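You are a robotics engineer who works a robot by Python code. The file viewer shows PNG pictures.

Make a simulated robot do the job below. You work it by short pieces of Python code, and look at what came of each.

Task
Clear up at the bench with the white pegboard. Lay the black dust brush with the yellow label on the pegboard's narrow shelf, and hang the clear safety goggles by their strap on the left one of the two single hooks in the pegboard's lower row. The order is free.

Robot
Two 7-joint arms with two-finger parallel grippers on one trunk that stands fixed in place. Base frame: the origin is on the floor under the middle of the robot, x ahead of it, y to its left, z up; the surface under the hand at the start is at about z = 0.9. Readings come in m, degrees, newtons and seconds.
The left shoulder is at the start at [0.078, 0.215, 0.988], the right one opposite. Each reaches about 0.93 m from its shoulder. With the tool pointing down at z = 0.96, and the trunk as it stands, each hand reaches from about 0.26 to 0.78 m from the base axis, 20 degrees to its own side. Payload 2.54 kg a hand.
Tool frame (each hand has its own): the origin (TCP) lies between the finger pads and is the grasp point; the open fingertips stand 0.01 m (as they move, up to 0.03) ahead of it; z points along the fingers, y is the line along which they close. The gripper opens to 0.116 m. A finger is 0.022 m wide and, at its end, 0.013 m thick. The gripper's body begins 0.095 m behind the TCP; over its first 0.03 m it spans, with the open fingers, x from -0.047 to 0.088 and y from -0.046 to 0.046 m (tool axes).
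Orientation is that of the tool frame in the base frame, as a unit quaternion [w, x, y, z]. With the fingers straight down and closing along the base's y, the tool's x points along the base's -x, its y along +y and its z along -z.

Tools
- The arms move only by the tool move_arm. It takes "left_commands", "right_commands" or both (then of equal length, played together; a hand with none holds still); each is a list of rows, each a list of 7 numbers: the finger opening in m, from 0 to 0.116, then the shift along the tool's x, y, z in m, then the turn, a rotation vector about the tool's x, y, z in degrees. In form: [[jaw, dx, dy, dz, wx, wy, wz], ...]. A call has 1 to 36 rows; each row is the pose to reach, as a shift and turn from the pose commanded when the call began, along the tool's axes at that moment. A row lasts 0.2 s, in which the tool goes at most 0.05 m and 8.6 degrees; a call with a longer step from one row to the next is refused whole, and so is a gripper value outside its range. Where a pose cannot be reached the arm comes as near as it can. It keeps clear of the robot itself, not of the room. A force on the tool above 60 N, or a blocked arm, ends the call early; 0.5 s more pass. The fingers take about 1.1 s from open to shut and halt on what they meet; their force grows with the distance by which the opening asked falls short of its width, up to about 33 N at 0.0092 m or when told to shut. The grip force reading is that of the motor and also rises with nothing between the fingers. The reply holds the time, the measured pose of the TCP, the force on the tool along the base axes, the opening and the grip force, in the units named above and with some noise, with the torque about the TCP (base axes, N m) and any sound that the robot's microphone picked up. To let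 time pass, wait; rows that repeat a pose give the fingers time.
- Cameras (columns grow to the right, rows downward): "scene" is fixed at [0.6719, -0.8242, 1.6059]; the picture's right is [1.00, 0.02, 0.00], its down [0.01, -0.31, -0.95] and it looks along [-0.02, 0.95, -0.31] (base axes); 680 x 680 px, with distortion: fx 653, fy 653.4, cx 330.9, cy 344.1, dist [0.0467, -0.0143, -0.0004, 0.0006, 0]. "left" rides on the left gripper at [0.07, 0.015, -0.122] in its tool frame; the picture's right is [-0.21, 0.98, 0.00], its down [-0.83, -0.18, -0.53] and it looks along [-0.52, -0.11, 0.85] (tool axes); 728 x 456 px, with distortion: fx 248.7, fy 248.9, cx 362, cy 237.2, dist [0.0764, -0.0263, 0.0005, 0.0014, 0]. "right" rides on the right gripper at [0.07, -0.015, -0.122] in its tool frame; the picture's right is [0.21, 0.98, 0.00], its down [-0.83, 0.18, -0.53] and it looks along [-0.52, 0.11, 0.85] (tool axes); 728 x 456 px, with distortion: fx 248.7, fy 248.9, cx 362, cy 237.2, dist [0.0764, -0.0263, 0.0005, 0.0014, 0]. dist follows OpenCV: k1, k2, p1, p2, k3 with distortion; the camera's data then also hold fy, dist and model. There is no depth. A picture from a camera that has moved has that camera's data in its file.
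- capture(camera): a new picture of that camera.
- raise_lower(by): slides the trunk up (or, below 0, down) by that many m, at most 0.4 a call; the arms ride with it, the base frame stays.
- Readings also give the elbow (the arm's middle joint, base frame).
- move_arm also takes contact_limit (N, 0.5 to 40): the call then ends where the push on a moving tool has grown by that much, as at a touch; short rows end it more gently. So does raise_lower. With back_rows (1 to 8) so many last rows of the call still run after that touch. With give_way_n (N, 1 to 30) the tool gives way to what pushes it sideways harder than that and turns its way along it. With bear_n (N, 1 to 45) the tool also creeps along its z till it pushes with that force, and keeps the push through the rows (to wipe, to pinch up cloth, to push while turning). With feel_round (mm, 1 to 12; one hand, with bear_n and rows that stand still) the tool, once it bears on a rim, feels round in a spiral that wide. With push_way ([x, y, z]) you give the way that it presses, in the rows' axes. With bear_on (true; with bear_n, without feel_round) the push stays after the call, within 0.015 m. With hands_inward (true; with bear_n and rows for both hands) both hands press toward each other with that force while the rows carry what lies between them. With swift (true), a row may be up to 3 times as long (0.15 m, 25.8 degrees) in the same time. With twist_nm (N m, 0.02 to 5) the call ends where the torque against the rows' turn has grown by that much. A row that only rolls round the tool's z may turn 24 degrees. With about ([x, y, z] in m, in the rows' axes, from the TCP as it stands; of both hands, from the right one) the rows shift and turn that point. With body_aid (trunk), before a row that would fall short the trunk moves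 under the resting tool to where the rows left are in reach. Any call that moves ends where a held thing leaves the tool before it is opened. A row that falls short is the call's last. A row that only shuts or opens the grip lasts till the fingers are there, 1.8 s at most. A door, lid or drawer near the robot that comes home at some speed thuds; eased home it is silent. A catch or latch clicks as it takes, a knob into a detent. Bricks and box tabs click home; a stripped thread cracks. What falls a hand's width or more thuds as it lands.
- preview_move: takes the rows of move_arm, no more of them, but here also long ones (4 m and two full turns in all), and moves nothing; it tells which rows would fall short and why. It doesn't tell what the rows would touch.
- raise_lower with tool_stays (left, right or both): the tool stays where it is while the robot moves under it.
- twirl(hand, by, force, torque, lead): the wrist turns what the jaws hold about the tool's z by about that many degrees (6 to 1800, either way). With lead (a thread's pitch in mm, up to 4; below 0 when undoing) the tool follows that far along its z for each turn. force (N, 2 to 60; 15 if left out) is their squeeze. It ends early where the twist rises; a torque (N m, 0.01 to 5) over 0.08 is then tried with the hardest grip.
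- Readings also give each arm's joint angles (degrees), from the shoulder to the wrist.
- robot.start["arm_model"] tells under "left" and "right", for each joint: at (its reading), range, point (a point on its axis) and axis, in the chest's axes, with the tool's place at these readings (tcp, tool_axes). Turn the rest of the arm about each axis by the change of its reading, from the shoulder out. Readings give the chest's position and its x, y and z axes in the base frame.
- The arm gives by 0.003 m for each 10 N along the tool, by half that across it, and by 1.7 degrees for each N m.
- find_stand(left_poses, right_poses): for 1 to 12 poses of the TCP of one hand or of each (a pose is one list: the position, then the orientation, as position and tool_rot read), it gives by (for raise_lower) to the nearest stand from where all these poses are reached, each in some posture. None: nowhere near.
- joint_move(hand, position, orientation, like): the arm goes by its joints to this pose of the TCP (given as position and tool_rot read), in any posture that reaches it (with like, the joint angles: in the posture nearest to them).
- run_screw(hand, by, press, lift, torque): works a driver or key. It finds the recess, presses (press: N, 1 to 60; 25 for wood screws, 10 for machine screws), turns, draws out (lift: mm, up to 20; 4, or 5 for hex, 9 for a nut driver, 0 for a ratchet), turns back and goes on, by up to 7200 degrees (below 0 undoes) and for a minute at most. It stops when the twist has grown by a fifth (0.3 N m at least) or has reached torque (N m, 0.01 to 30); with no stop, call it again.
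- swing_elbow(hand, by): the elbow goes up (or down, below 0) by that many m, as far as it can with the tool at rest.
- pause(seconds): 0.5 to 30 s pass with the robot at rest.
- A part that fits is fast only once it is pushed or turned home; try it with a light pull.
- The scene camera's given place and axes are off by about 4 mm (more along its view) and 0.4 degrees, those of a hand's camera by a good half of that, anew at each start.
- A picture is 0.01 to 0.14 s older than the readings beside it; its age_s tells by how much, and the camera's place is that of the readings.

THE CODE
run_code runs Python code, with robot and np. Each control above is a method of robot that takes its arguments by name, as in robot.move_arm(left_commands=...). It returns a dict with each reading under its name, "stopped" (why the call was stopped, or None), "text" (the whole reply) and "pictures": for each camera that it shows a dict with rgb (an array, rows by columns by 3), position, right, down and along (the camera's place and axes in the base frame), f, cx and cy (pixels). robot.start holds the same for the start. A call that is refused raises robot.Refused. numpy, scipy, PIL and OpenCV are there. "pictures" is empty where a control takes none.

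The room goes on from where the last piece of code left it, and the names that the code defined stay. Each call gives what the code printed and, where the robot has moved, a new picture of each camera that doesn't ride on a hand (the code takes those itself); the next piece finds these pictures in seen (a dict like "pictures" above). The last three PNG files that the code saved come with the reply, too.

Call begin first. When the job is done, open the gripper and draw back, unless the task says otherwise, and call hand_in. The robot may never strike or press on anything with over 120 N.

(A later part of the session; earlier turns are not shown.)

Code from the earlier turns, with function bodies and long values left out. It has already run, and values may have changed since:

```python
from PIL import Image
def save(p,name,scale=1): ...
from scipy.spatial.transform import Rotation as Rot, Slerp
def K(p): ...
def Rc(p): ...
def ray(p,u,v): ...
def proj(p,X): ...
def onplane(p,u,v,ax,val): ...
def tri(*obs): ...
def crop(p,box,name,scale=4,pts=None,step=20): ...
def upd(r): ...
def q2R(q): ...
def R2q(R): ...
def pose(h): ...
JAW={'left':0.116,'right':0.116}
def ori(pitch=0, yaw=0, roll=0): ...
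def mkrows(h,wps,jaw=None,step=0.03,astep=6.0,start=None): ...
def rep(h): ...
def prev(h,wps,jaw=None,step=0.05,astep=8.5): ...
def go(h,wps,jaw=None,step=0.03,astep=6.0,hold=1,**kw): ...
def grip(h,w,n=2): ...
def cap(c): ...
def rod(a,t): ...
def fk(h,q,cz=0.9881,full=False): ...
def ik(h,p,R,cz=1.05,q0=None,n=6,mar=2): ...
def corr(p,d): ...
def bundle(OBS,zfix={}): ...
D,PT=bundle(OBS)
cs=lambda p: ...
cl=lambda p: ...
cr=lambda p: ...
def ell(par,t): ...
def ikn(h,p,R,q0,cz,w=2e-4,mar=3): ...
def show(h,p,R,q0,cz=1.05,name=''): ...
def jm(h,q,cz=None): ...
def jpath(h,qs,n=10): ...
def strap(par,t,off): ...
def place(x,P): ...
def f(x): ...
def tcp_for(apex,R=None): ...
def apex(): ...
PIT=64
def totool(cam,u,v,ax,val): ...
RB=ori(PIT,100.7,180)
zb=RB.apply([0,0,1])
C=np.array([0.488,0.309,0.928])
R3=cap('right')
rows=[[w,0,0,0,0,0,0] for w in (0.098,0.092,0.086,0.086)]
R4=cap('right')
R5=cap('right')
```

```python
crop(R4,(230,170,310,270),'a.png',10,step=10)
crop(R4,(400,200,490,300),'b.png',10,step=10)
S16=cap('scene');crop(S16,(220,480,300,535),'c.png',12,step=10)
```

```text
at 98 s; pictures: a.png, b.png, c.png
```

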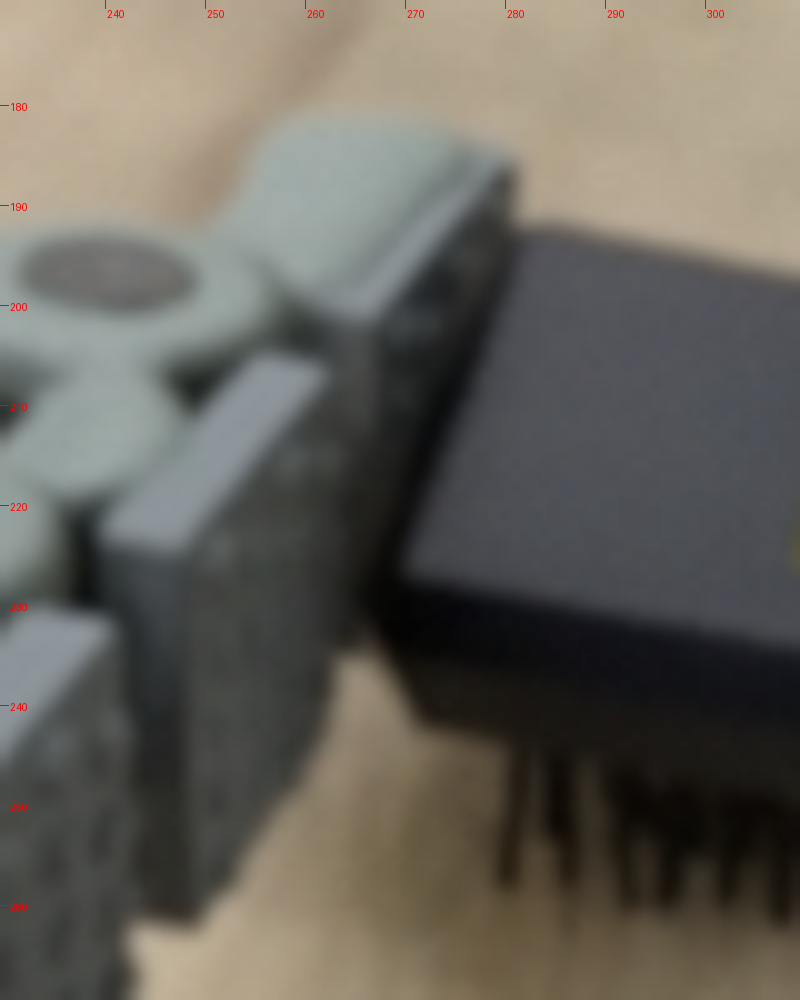

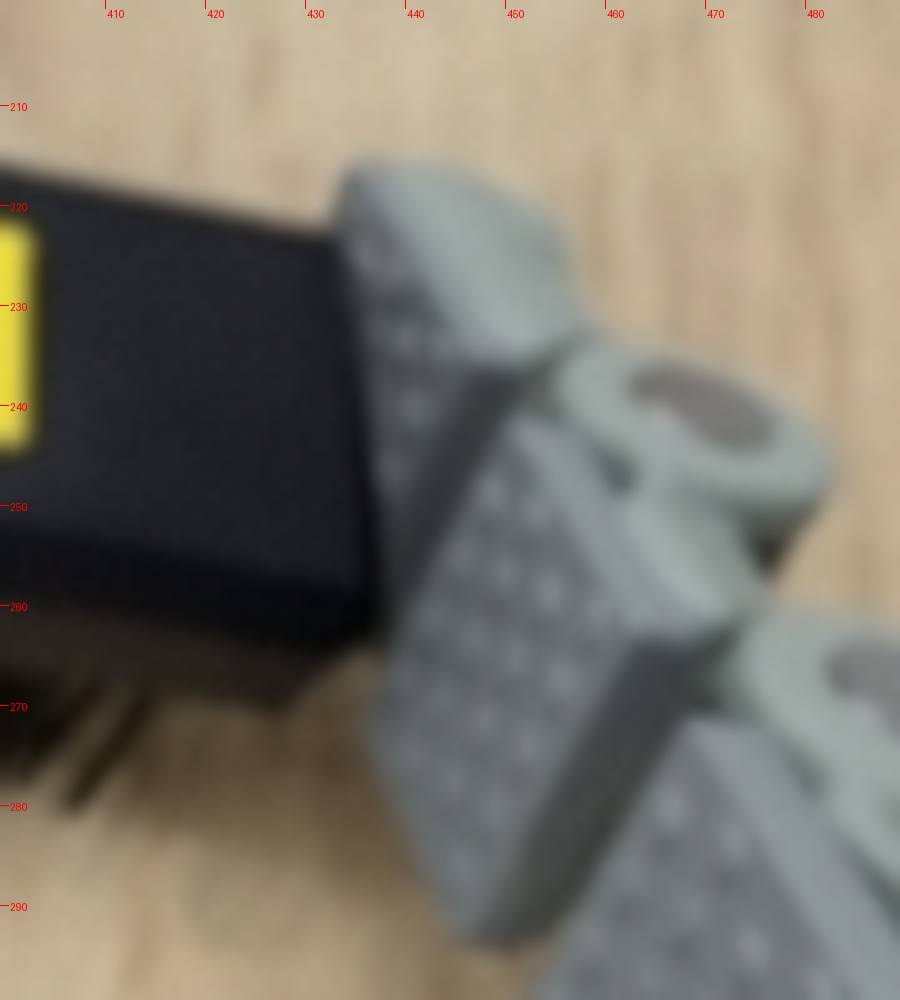

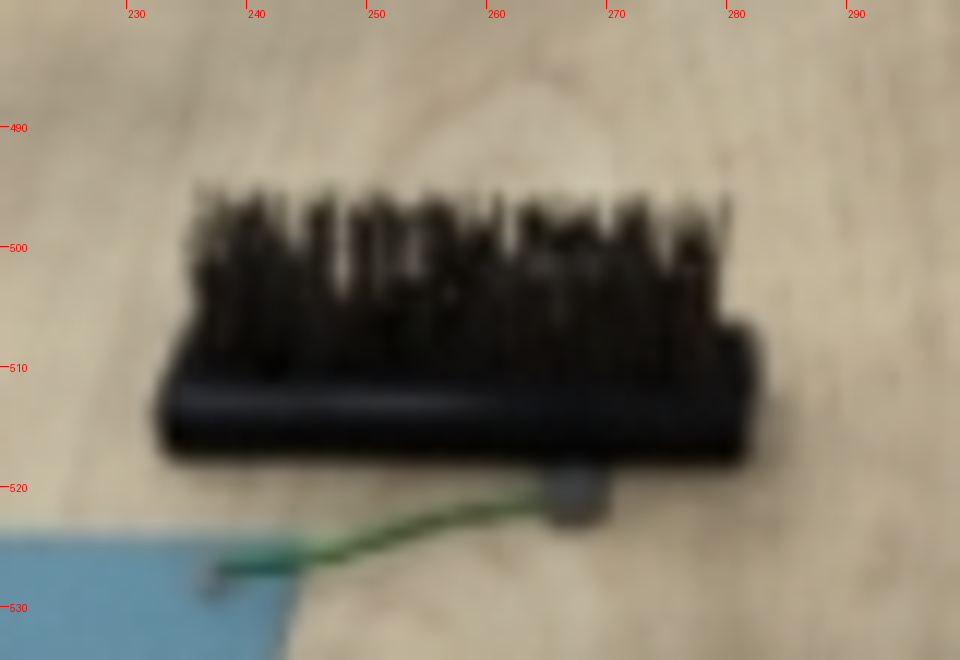

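```python
p=np.array([0.4886,0.3087,0.9304]);
Rcam_t=np.array([[0.21,0.98,0.0],[-0.83,0.18,-0.53],[-0.52,0.11,0.85]]).T
U_,_,V_=np.linalg.svd(Rc(R4)@Rcam_t.T);R=Rot.from_matrix(U_@V_);R4c=cr(R4)
print(R.as_matrix())
for nm,uv in dict(Ltip=(281,186),Lbase=(267,201),Lm1=(262,207),Lm2=(248,224),Rtip=(434.5,216),Rbase=(447,236),Rm1=(450,242),Rm2=(462,263)).items(): print(nm,totool(R4c,*uv,0,0.011))
for nm,uv in dict(farL=(281,192),nearL=(269.5,227),nearR=(435.5,258.5),farR=(433,223)).items(): print(nm,R.inv().apply(onplane(R4c,*uv,2,0.935)-p))
S16c=cs(S16);R5c=cr(R5)
crop(R5,(290,240,400,320),'a.png',10,step=10)
```

```text
[[-0.0845  0.9825 -0.1662]
 [ 0.434   0.1864  0.8814]
 [ 0.8969  0.0024 -0.4422]]
Ltip [ 0.011  -0.0479  0.0138]
Lbase [ 0.011  -0.0489 -0.0076]
Lm1 [ 0.011  -0.049  -0.0146]
Lm2 [ 0.011  -0.0492 -0.0312]
Rtip [0.011  0.0447 0.0146]
Rbase [ 0.011   0.0457 -0.0084]
Rm1 [ 0.011   0.0455 -0.0143]
Rm2 [ 0.011   0.0457 -0.0317]
farL [ 0.0096 -0.0466  0.0089]
nearL [-0.0008 -0.0461 -0.0123]
nearR [-0.0014  0.0428 -0.013 ]
farR [0.0091 0.0429 0.0083]
at 98 s; pictures: a.png
```

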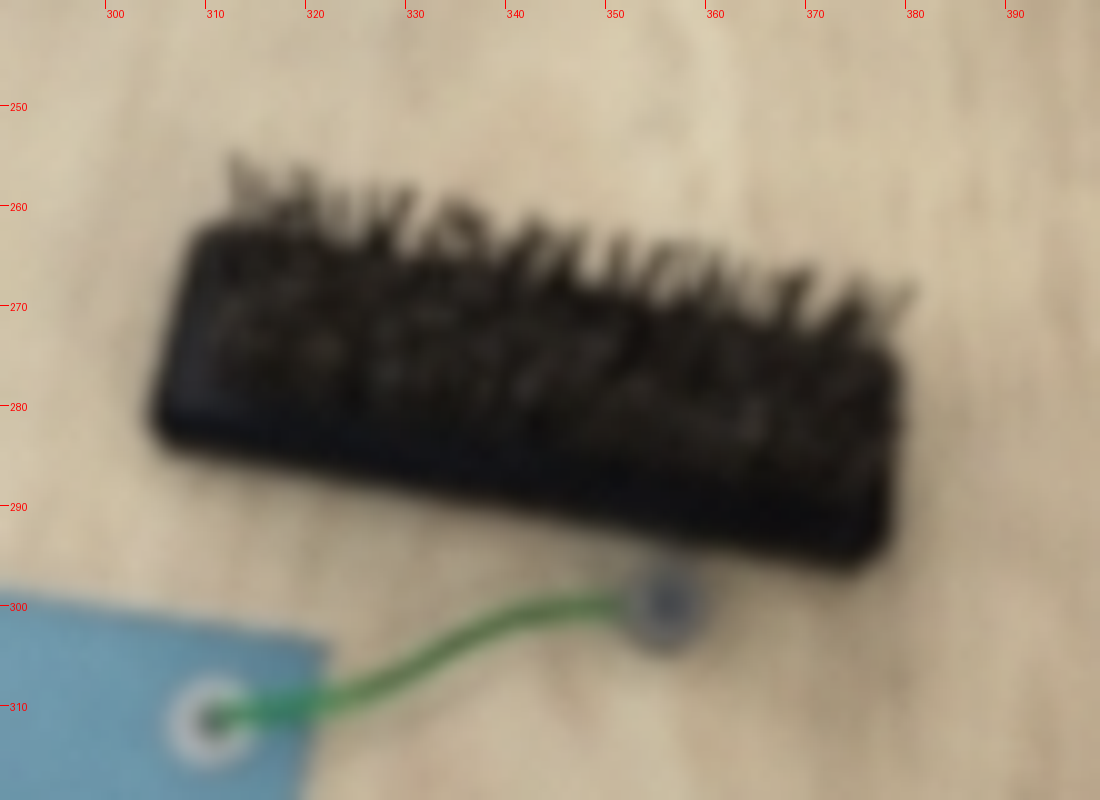

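```python
a=onplane(R5c,304.5,282,2,0.905);b=onplane(R5c,378.5,294,2,0.905);print(a,b)
a=tri((R5c,305.5,284.5),(S16c,233.5,517.7));b=tri((R5c,375.5,297),(S16c,281.5,518));print(a,b)
RR=ori(PIT,90,180)
go('right',[([0.50,-0.05,1.08],RR)],jaw=0.116,step=0.03)
w=[([0.46,0.33,1.25],ori(45,-5)),([0.50,0.265,1.10],ori(10,-2)),([0.505,0.262,1.02],ori(0,-2))]
RL=Rot.from_euler('x',-52,degrees=True)*ori(0)
print(RL.as_matrix())
prev('left',w+[([0.505,0.262,0.932],ori(0,-2)),([0.505,0.262,0.97],ori(0,-2)),([0.52,0.12,0.965],RL)])
```

```text
[0.4596 0.2493 0.905 ] [0.5544 0.2501 0.905 ]
(array([0.4631, 0.2478, 0.9018]), array([0.0019, 0.0019])) (array([0.554 , 0.2478, 0.9014]), array([0.0024, 0.0024]))
right t 100.7 stop: None | p [ 0.5    -0.0507  1.0795] z [-0.002  0.897 -0.441] y [1.    0.004 0.002] F [-0.4, -0.4, -0.6] T [-0.03, 0.0, 0.0] w 0.1161 g 0.1 
   J [100.3, 57.6, -80.0, 106.0, -36.3, 57.4, -46.8] elbow [0.2779, -0.4994, 1.0835] chest 1.0434
   >> right joints allow a turn about the tool's z of: [260.0, -140.0]
[[-1.      0.      0.    ]
 [ 0.      0.6157 -0.788 ]
 [-0.     -0.788  -0.6157]]
21 rows: every row is in reach
at 101 s; pictures: scene
```

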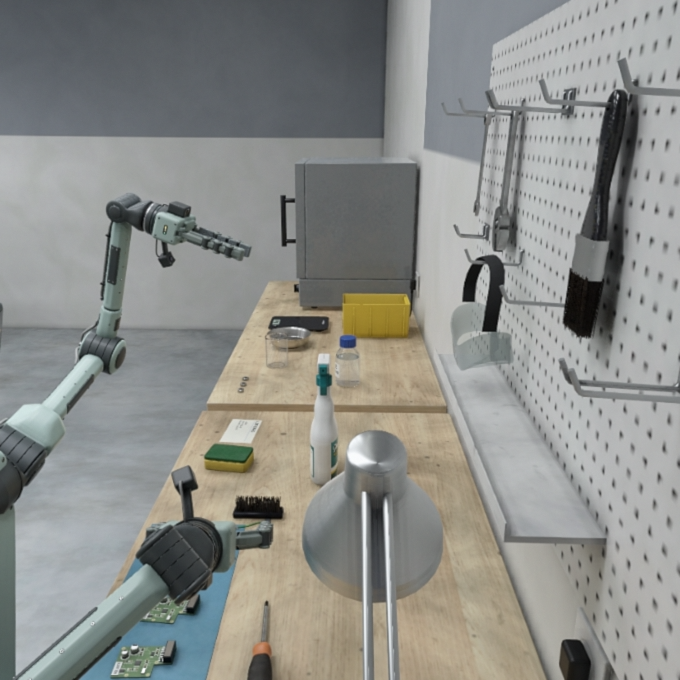

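```python
go('left',[([0.46,0.33,1.25],ori(45,-5)),([0.50,0.265,1.10],ori(10,0)),([0.507,0.261,1.0],ori(0,0))],jaw=0.05,step=0.03,hold=2)
L17=cap('left');L17c=cl(L17);crop(L17,(240,80,500,320),'a.png',4.5,pts=proj(L17c,[[0.508+dx,0.261+dy,0.906] for dx in(-.0475,.0475) for dy in(-.014,.014)]+[PT['stud']]))
```

```text
left t 104.5 stop: None | p [0.5059 0.261  1.    ] z [ 0.     0.002 -1.   ] y [0.    1.    0.002] F [-0.6, 0.6, -0.4] T [-0.01, 0.01, 0.0] w 0.0494 g 0.1 
   J [116.5, 55.1, -93.7, 100.9, 108.6, -104.7, 47.8] elbow [0.2724, 0.4882, 1.1411] chest 1.0459
   >> left joints allow a turn about the tool's z of: [220.0, -130.0]
at 105 s; pictures: scene, a.png
```

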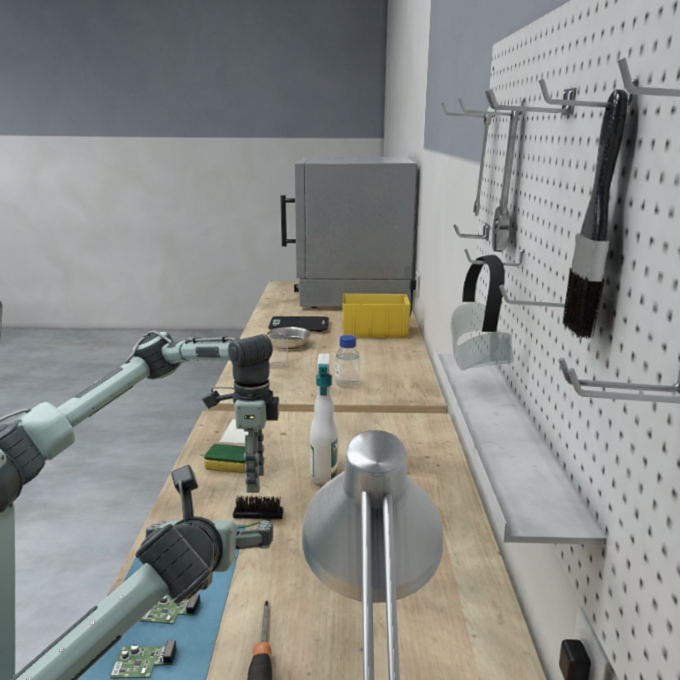

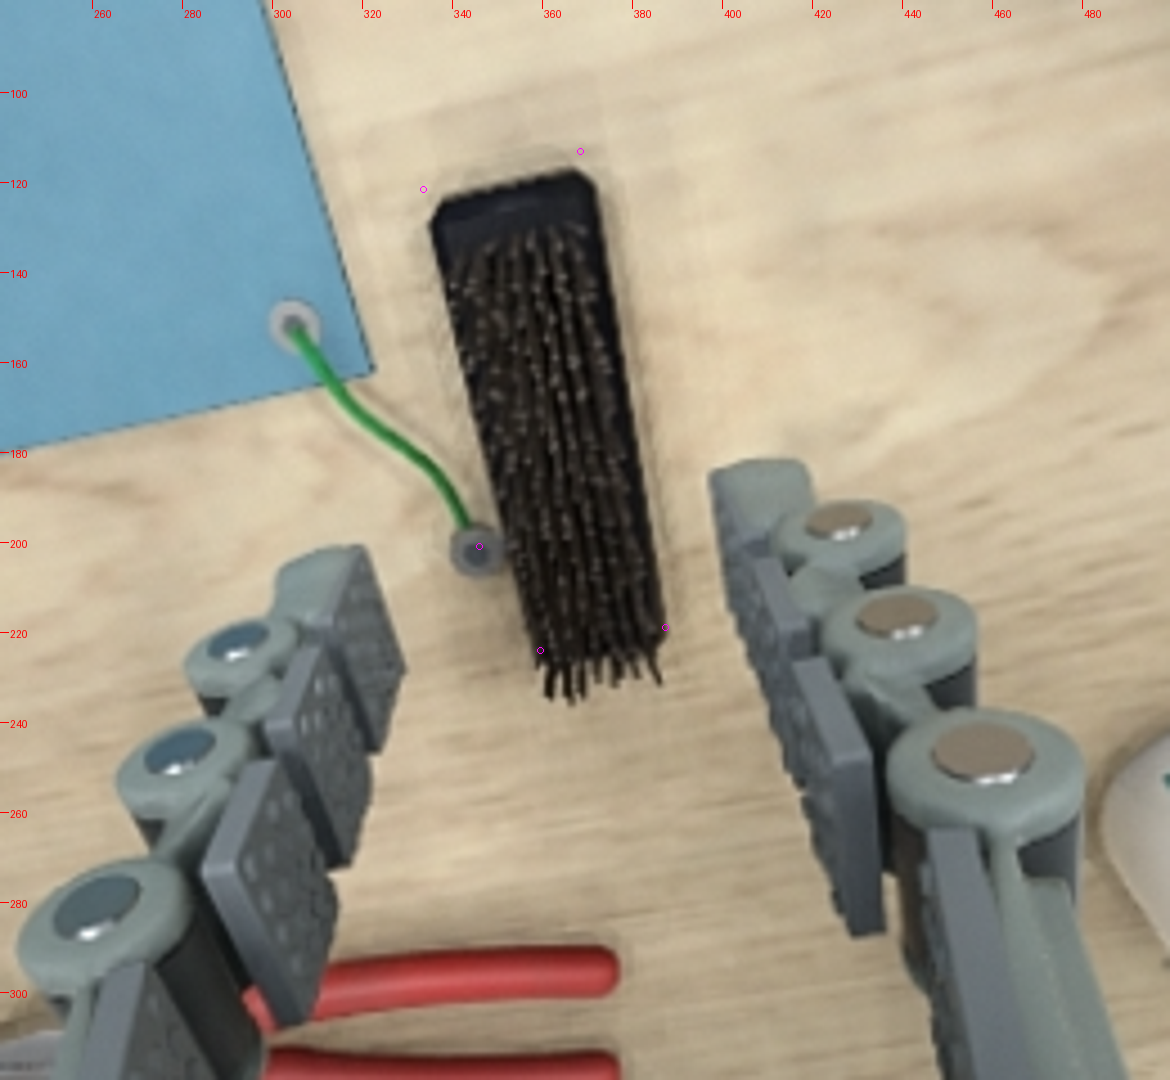

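```python
go('left',[([0.509,0.262,0.95],ori(0,0))],jaw=0.046,step=0.015)
go('left',[([0.509,0.262,0.9325],ori(0,0))],step=0.003,contact_limit=2.5)
L18=cap('left');S18=cap('scene');crop(L18,(240,60,500,320),'a.png',4);crop(S18,(215,450,305,540),'b.png',8,step=10)
```

```text
left t 105.7 stop: None | p [0.5103 0.2625 0.9503] z [-0.002  0.002 -1.   ] y [0.    1.    0.002] F [1.1, -0.7, 0.0] T [-0.01, 0.01, 0.01] w 0.0457 g 0.0 
   J [112.9, 56.8, -96.6, 104.0, 105.2, -99.4, 47.7] elbow [0.2693, 0.4968, 1.1278] chest 1.0456
   >> left joints allow a turn about the tool's z of: [220.0, -120.0]
left t 107.3 stop: None | p [0.5092 0.2626 0.9334] z [ 0.     0.002 -1.   ] y [0.    1.    0.002] F [-0.5, -0.1, 0.5] T [-0.02, -0.01, -0.01] w 0.0457 g 0.1 
   J [111.2, 57.5, -97.0, 105.3, 103.8, -97.6, 48.0] elbow [0.2695, 0.5002, 1.1187] chest 1.0457
   >> left joints allow a turn about the tool's z of: [220.0, -120.0]
at 107 s; pictures: scene, a.png, b.png
```

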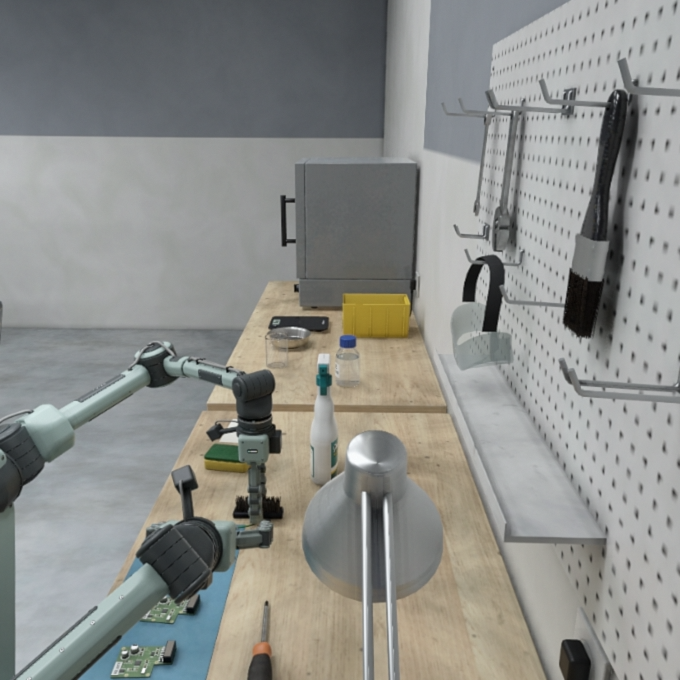

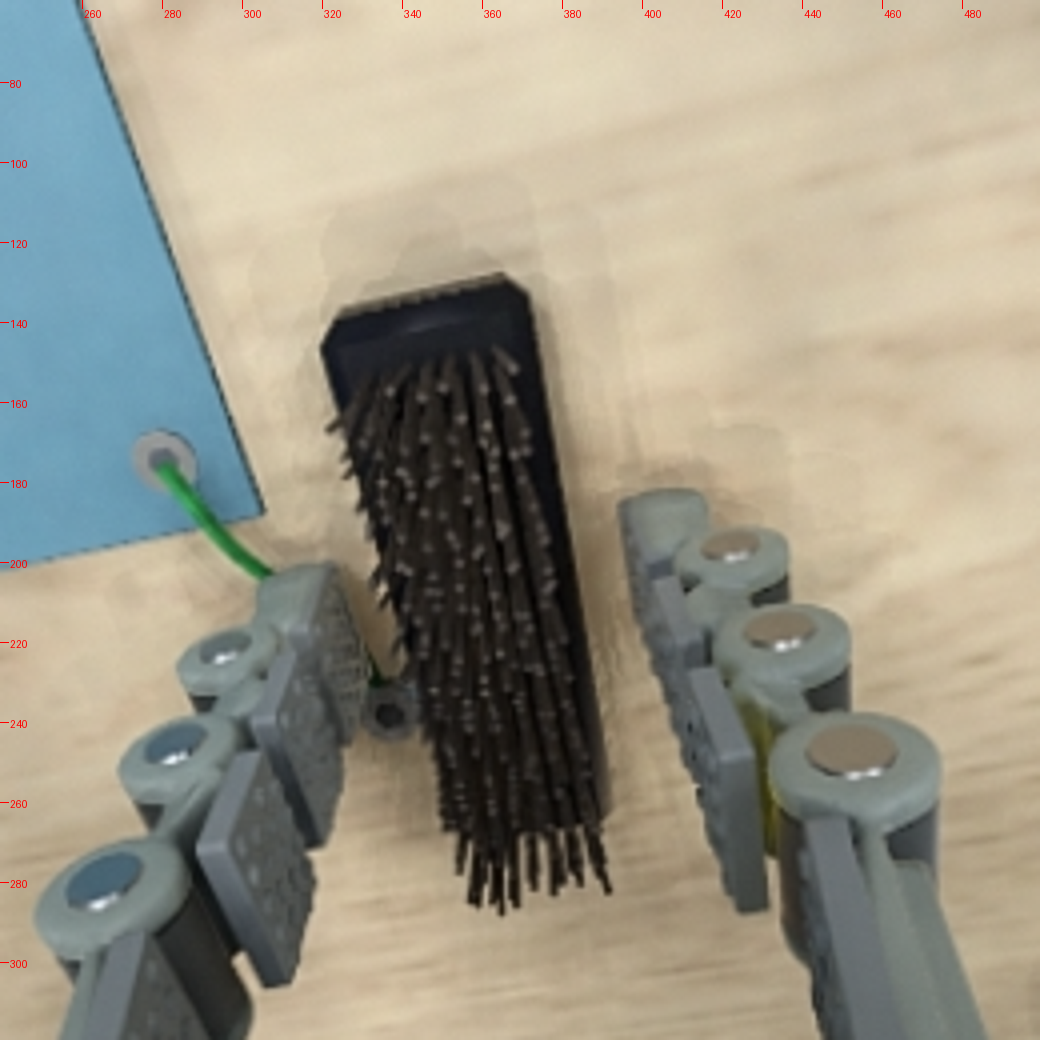

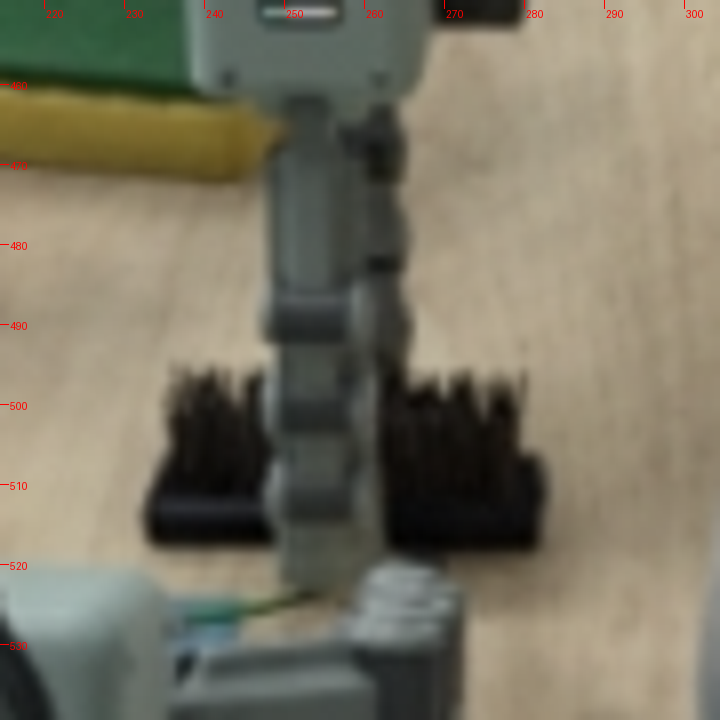

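```python
go('left',[([0.509,0.2622,0.932],ori(0,0))],step=0.001,contact_limit=2.5)
rows=[[w,0,0,0,0,0,0] for w in (0.036,0.030,0.024,0.021,0.021)]
JAW['left']=0.021;upd(robot.move_arm(left_commands=rows));rep('left')
La=cap('left')
go('left',[([0.509,0.262,0.952],ori(0,0))],step=0.005)
Lb=cap('left')
upd(robot.pause(seconds=5));rep('left')
Lc=cap('left')
def strip(ps,box,name,scale):
    ims=[Image.fromarray(p['rgb']).crop(box) for p in ps];W,H=ims[0].size
    o=Image.new('RGB',(W*len(ims),H))
    for i,m in enumerate(ims):o.paste(m,(i*W,0))
    o.resize((int(o.width*scale),int(o.height*scale)),Image.BICUBIC).save(name)
strip([La,Lb,Lc],(280,110,450,310),'a.png',3)
```

```text
left t 108.4 stop: stopped in row 3 (left hand): the force on the tool changed by as much as was asked; the commanded pose now lies on the row's line, as far along as the tool got | p [0.5085 0.2618 0.9334] z [ 0.   -0.01 -1.  ] y [-0.002  1.    -0.01 ] F [-0.5, 0.3, 1.3] T [0.0, -0.01, 0.06] w 0.0457 g 0.0 
   J [111.0, 57.8, -96.7, 105.4, 104.0, -97.3, 48.0] elbow [0.2687, 0.5024, 1.115] chest 1.0456
   >> left joints allow a turn about the tool's z of: [220.0, -120.0] | stopped in row 3 (left hand): the force on the tool changed by as much as was asked; the commanded pose now lies on the row's line, as far along as the tool got
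left t 110.4 stop: None | p [0.5084 0.2618 0.9336] z [ 0.   -0.01 -1.  ] y [-0.002  1.    -0.01 ] F [-0.7, -1.6, -0.2] T [-0.02, 0.0, 0.02] w 0.0299 g 25.7 
   J [111.0, 57.8, -96.7, 105.4, 104.1, -97.3, 47.9] elbow [0.2697, 0.5028, 1.1161] chest 1.0456
   >> left joints allow a turn about the tool's z of: [220.0, -120.0]
left t 111.7 stop: None | p [0.5086 0.2618 0.951 ] z [ 0.004 -0.    -1.   ] y [0.002 1.    0.   ] F [0.3, 0.0, -1.1] T [-0.03, -0.01, 0.01] w 0.0299 g 25.8 
   J [112.3, 56.9, -95.6, 104.2, 105.1, -99.6, 48.0] elbow [0.2706, 0.499, 1.1242] chest 1.0456
   >> left joints allow a turn about the tool's z of: [220.0, -120.0]
left t 116.7 stop: None | p [0.5086 0.2619 0.9509] z [ 0.004  0.    -1.   ] y [0. 1. 0.] F [-0.2, 0.1, 1.4] T [-0.02, -0.01, 0.0] w 0.0299 g 25.3 
   J [112.3, 56.9, -95.6, 104.2, 105.1, -99.6, 48.0] elbow [0.2706, 0.499, 1.1242] chest 1.0456
at 117 s; pictures: scene, a.png
```

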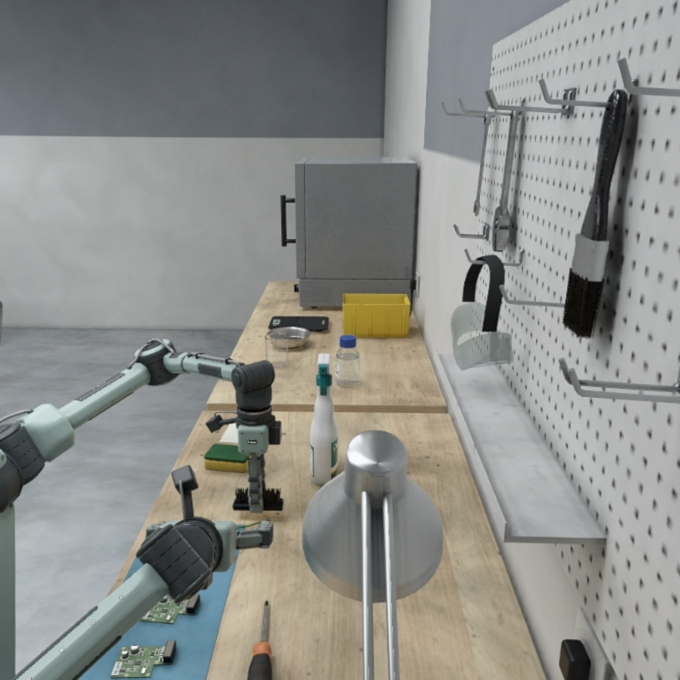

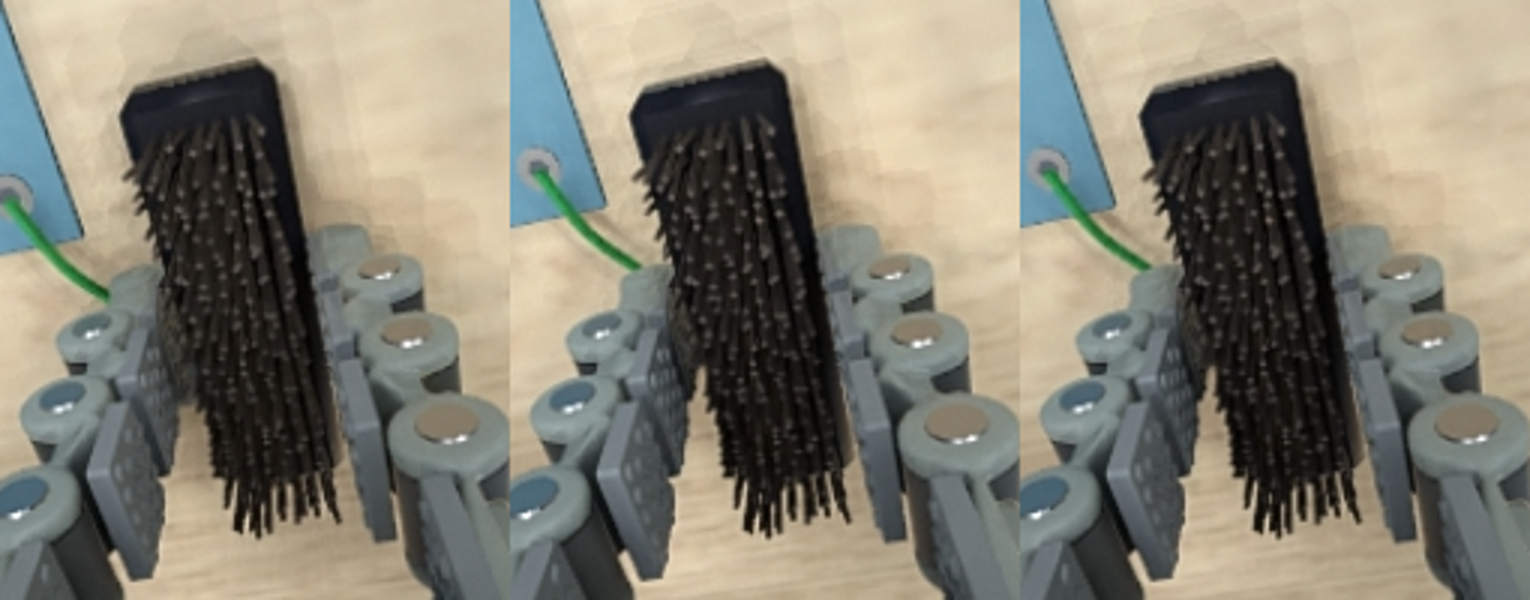

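```python
BL=np.array([-0.0015,0,0.0262])
HC=np.array([0.52,0.11,0.95])
wl=[(np.array([0.512,0.21,0.975]),Rot.from_euler('x',-12,degrees=True)*ori(0)),(HC-RL.apply(BL),RL)]
r=prev('left',wl)
go('left',wl,step=0.015,astep=4,hold=2)
p,R=pose('left');print(p+R.apply(BL))
R6=cap('right');save(R6,'a.png',2)
```

```text
7 rows: every row is in reach
left t 120.0 stop: None | p [0.5194 0.131  0.9663] z [ 0.    -0.789 -0.615] y [ 0.     0.615 -0.789] F [0.4, -0.3, -0.6] T [0.03, 0.0, 0.02] w 0.0299 g 25.9 
   J [92.1, 63.5, -82.5, 103.8, 134.3, -65.7, 34.5] elbow [0.2562, 0.5209, 1.0593] chest 1.0486
   >> left joints allow a turn about the tool's z of: [220.0, -160.0]
[0.5209 0.1103 0.9502]
at 120 s; pictures: scene, a.png
```

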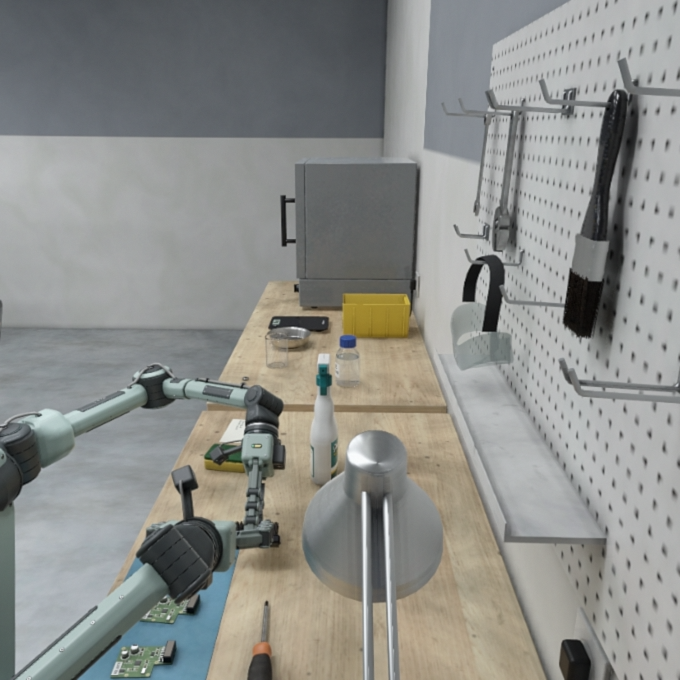

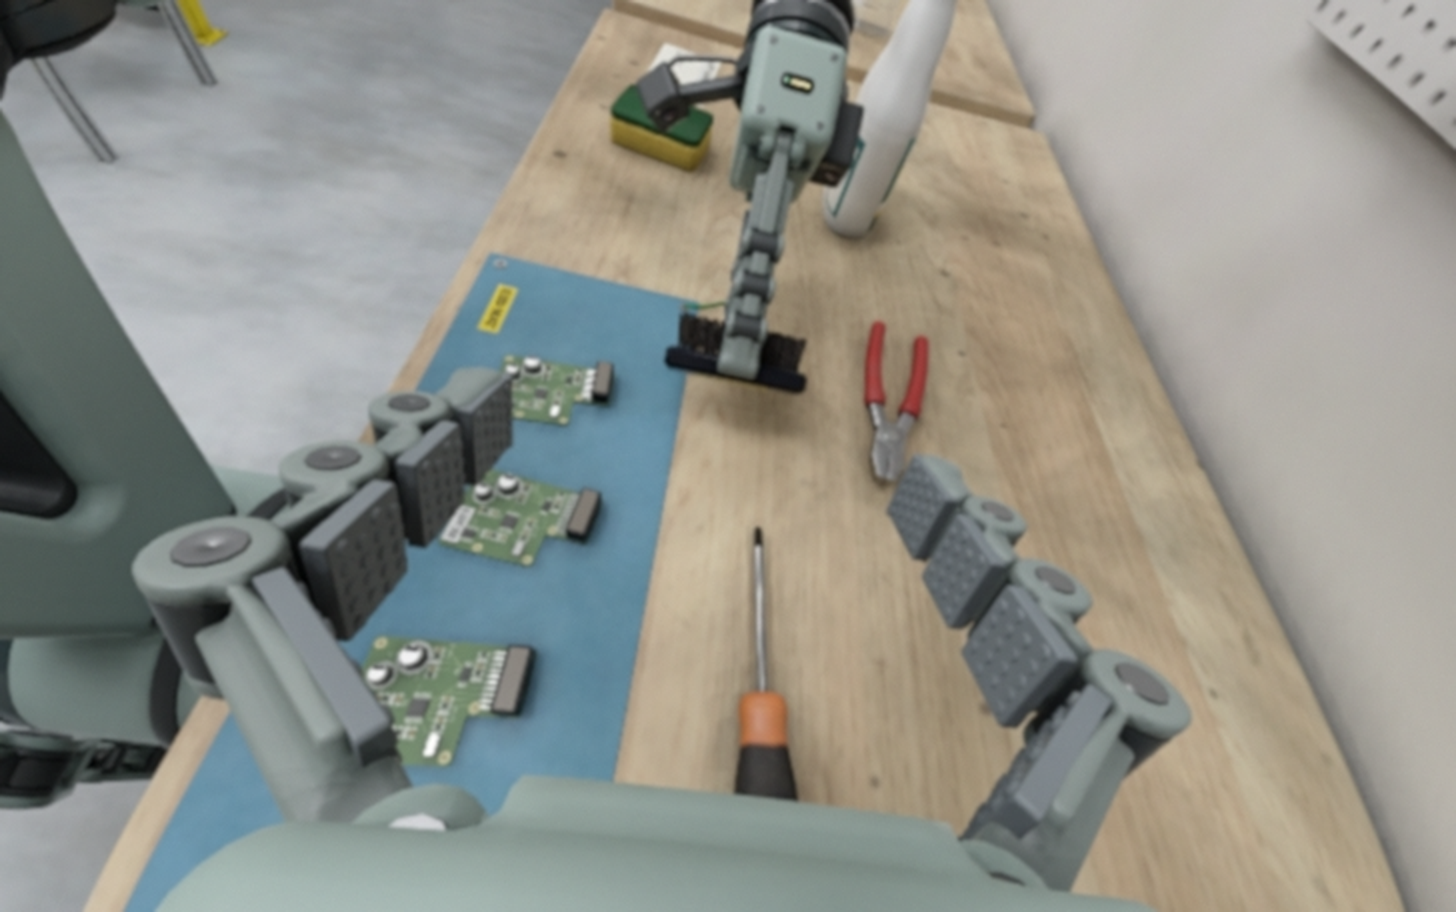

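```python
p,R=pose('left');BC=p+R.apply(BL)
zr=RR.apply([0,0,1])
go('right',[(BC-0.10*zr+[0,0,0.01],RR),(BC-0.045*zr,RR)],step=0.015,hold=2)
R7=cap('right');L19=cap('left')
def blockpts(c,Rl): return [c+Rl.apply([dx,dy,dz]) for dx in(-.0478,.0478) for dy in(-.015,.015) for dz in(-.007,.007)]
crop(R7,(210,90,510,320),'a.png',4,pts=proj(cr(R7),blockpts(BC,R)))
save(L19,'b.png',1.6)
```

```text
right t 123.4 stop: None | p [0.5202 0.0691 0.9709] z [-0.001  0.897 -0.442] y [1.    0.003 0.003] F [-0.3, -0.8, 0.3] T [-0.01, 0.04, 0.01] w 0.1161 g 0.2 
   J [92.6, 42.2, -88.6, 105.3, -46.7, 38.7, -46.6] elbow [0.3512, -0.4358, 1.0617] chest 1.0455
   >> right joints allow a turn about the tool's z of: [290.0, -140.0]
at 123 s; pictures: scene, a.png, b.png
```

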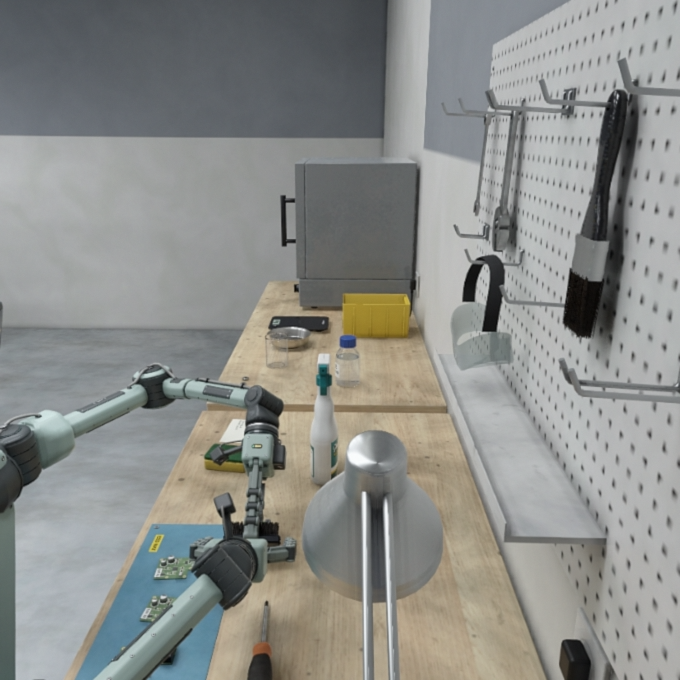

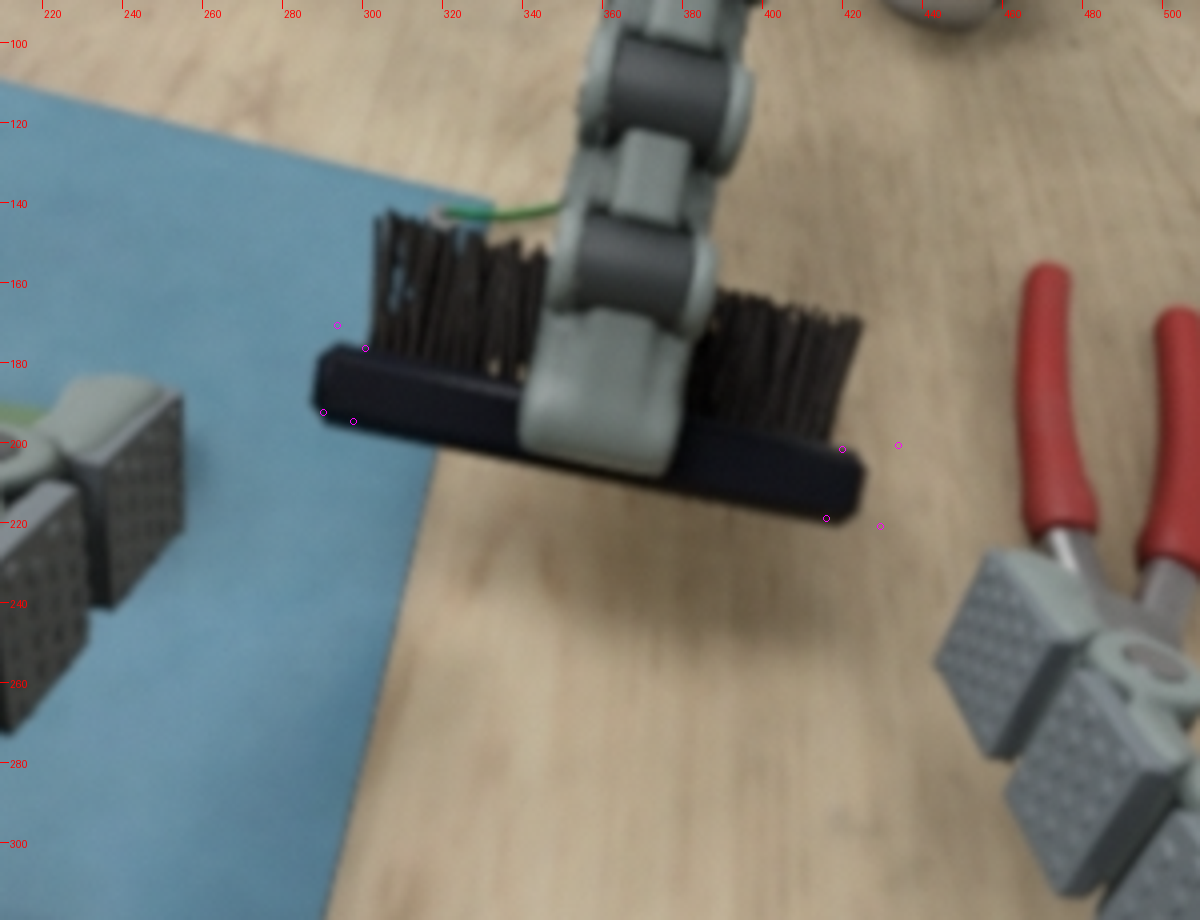

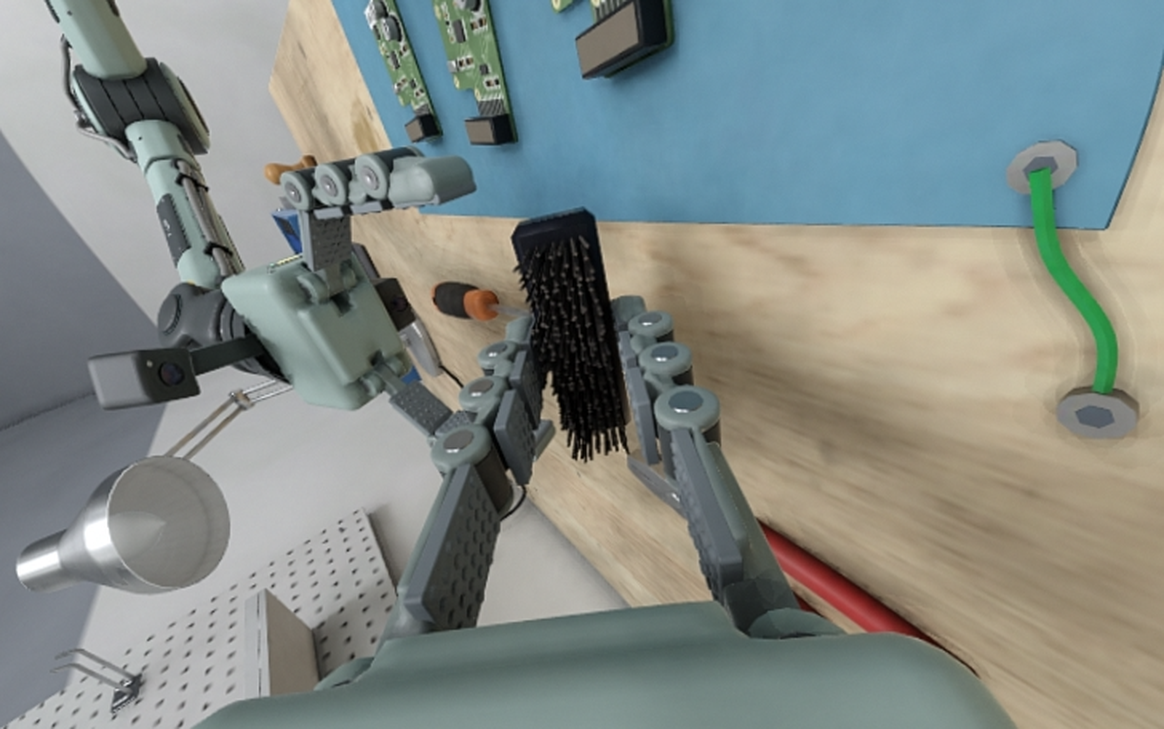

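```python
p,R=pose('left');BC=p+R.apply(BL);print(BC)
go('right',[(BC-0.004*zr+[0,0,-0.0005],RR)],step=0.006,contact_limit=4)
rep('left');p,R=pose('left');BC=p+R.apply(BL)
pr,Rr=pose('right');print('block in right tool',Rr.inv().apply(BC-pr))
R8=cap('right');L20=cap('left')
crop(R8,(210,110,510,320),'a.png',4,pts=proj(cr(R8),blockpts(BC,R)))
crop(L20,(220,60,480,330),'b.png',4)
```

```text
[0.5215 0.1102 0.9495]
right t 125.5 stop: None | p [0.5219 0.1071 0.9492] z [ 0.001  0.9   -0.436] y [ 1.    -0.003 -0.003] F [0.6, 0.2, 0.3] T [0.03, -0.01, 0.0] w 0.1161 g 0.1 
   J [91.4, 36.9, -90.7, 103.7, -49.5, 34.1, -44.4] elbow [0.3698, -0.4105, 1.0548] chest 1.0455
   >> right joints allow a turn about the tool's z of: [290.0, -140.0]
left t 125.5 stop: None | p [0.5201 0.1307 0.9653] z [ 0.    -0.787 -0.616] y [ 0.     0.616 -0.787] F [-0.7, 0.7, -0.1] T [-0.02, -0.01, 0.01] w 0.0299 g 25.7 
   J [93.3, 63.5, -83.6, 103.6, 134.7, -65.7, 34.4] elbow [0.2562, 0.5209, 1.0593] chest 1.0455
   >> right joints allow a turn about the tool's z of: [290.0, -140.0]
block in right tool [ 0.0013 -0.0003  0.0027]
at 125 s; pictures: scene, a.png, b.png
```

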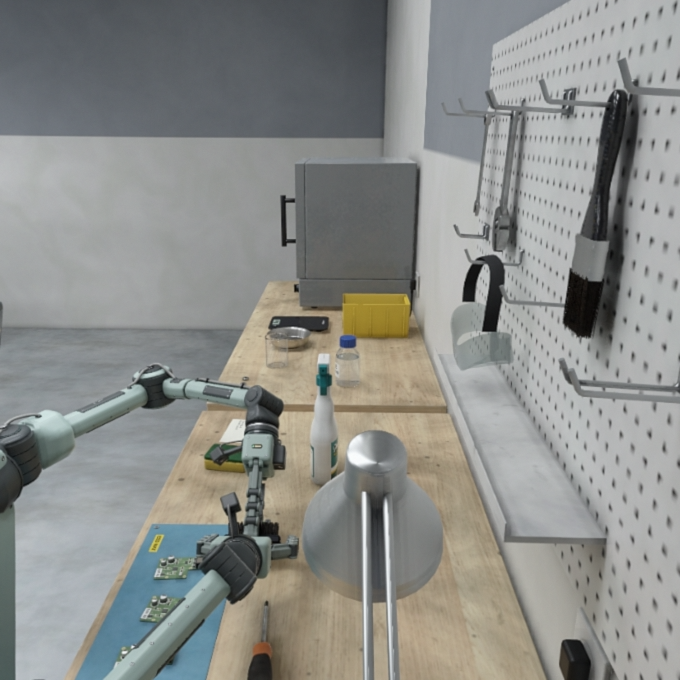

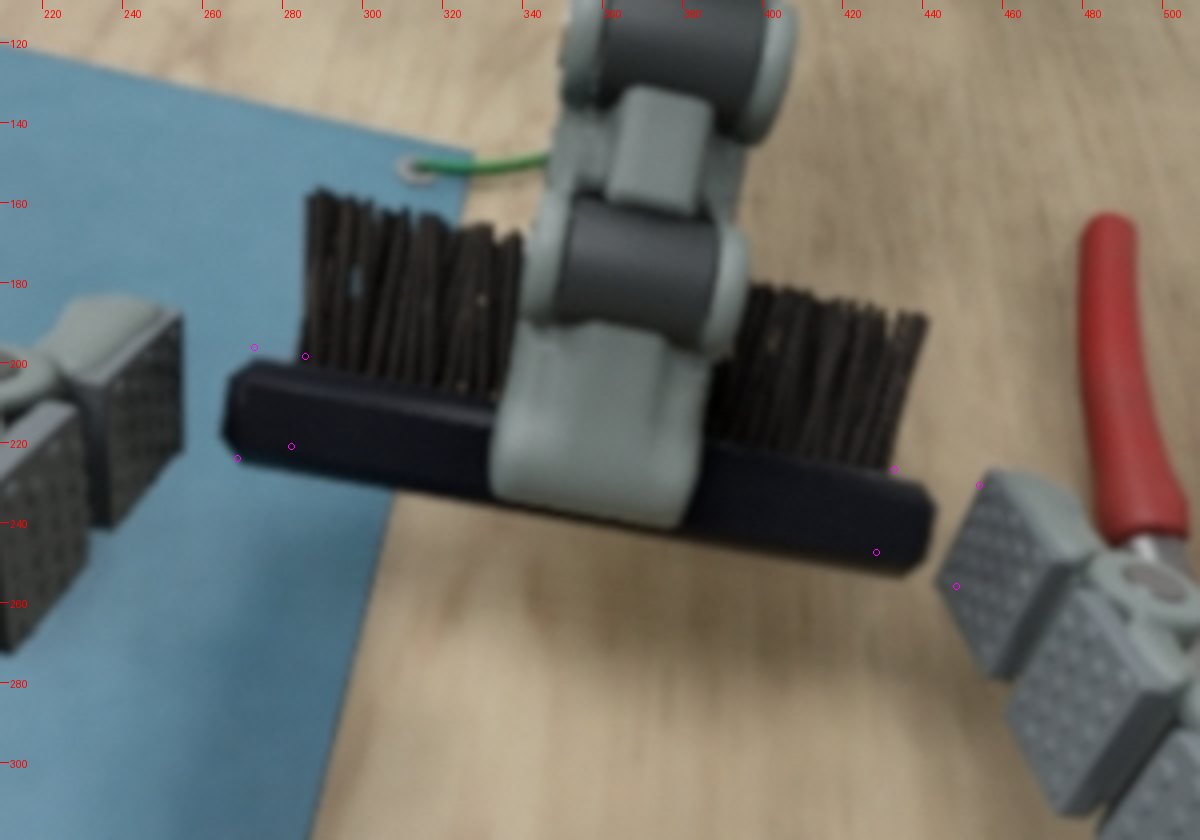

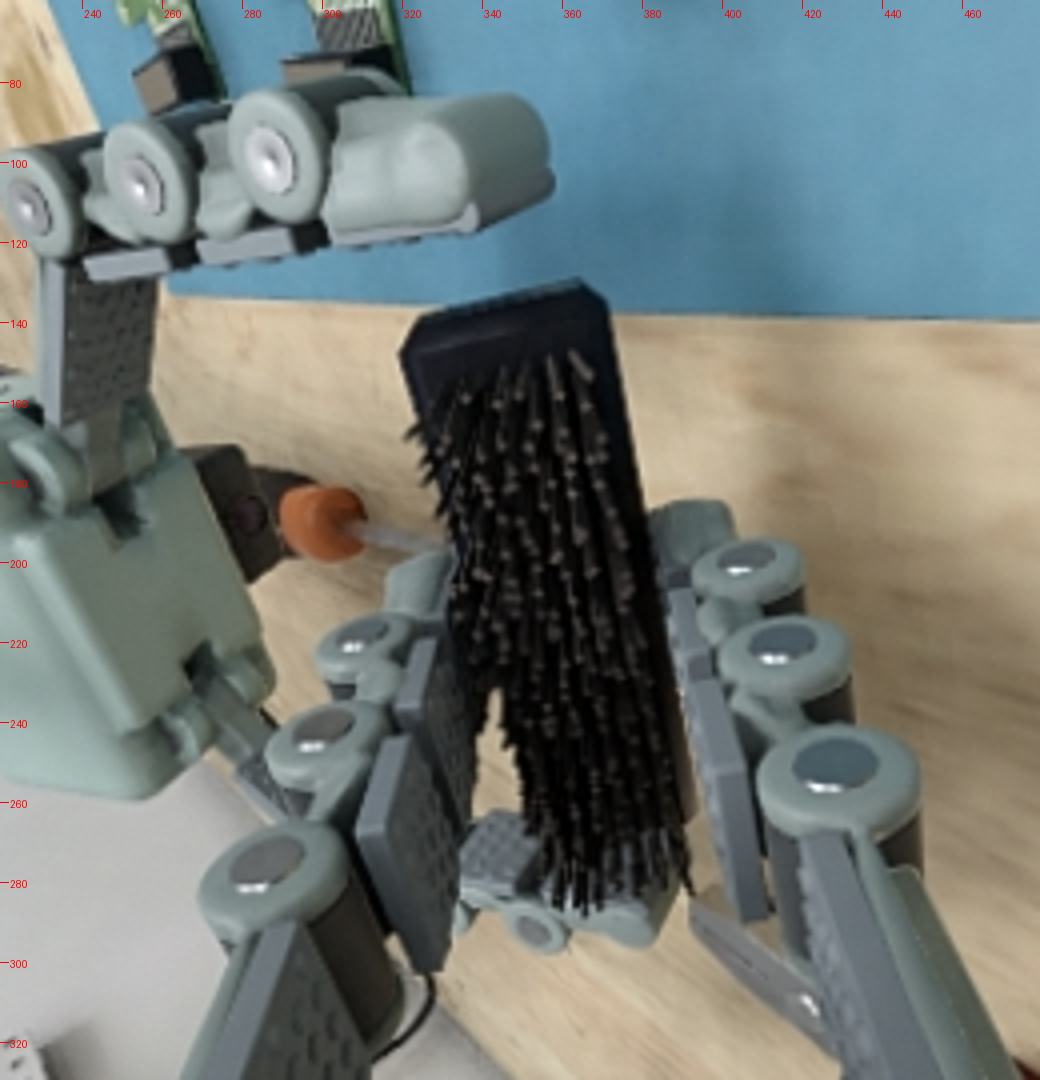

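```python
pr,Rr=pose('right')
go('right',[(pr+[-0.0015,0,0.0003],RR)],jaw=0.104,hold=2)
rows=[[w,0,0,0,0,0,0] for w in (0.098,0.094,0.0895,0.0895)]
JAW['right']=0.0895;upd(robot.move_arm(right_commands=rows));rep('right');rep('left')
R9=cap('right');L21=cap('left')
crop(R9,(210,110,510,320),'a.png',4)
crop(L21,(220,60,480,330),'b.png',4)
```

```text
right t 126.1 stop: None | p [0.5197 0.1072 0.9493] z [ 0.003  0.9   -0.436] y [ 1.    -0.001  0.004] F [0.0, 0.9, -0.6] T [-0.01, -0.02, 0.01] w 0.104 g 0.1 
   J [91.5, 37.1, -90.9, 104.3, -50.0, 33.6, -44.3] elbow [0.3675, -0.4103, 1.052] chest 1.0455
   >> right joints allow a turn about the tool's z of: [290.0, -140.0]
right t 127.7 stop: None | p [0.5202 0.107  0.9501] z [ 0.002  0.9   -0.436] y [1.    0.    0.005] F [0.3, 0.0, 0.0] T [-0.05, 0.0, 0.02] w 0.0948 g 14.5 
   J [91.6, 37.2, -90.9, 104.3, -50.1, 33.6, -44.3] elbow [0.3695, -0.4102, 1.0534] chest 1.0455
   >> right joints allow a turn about the tool's z of: [290.0, -140.0]
left t 127.7 stop: None | p [0.52   0.1308 0.9653] z [ 0.    -0.787 -0.616] y [ 0.     0.616 -0.787] F [-0.5, 0.6, -1.0] T [0.04, 0.05, -0.02] w 0.0299 g 24.8 
   J [93.3, 63.5, -83.6, 103.6, 134.7, -65.7, 34.4] elbow [0.2562, 0.5209, 1.0593] chest 1.0455
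   >> right joints allow a turn about the tool's z of: [290.0, -140.0]
at 128 s; pictures: scene, a.png, b.png
```

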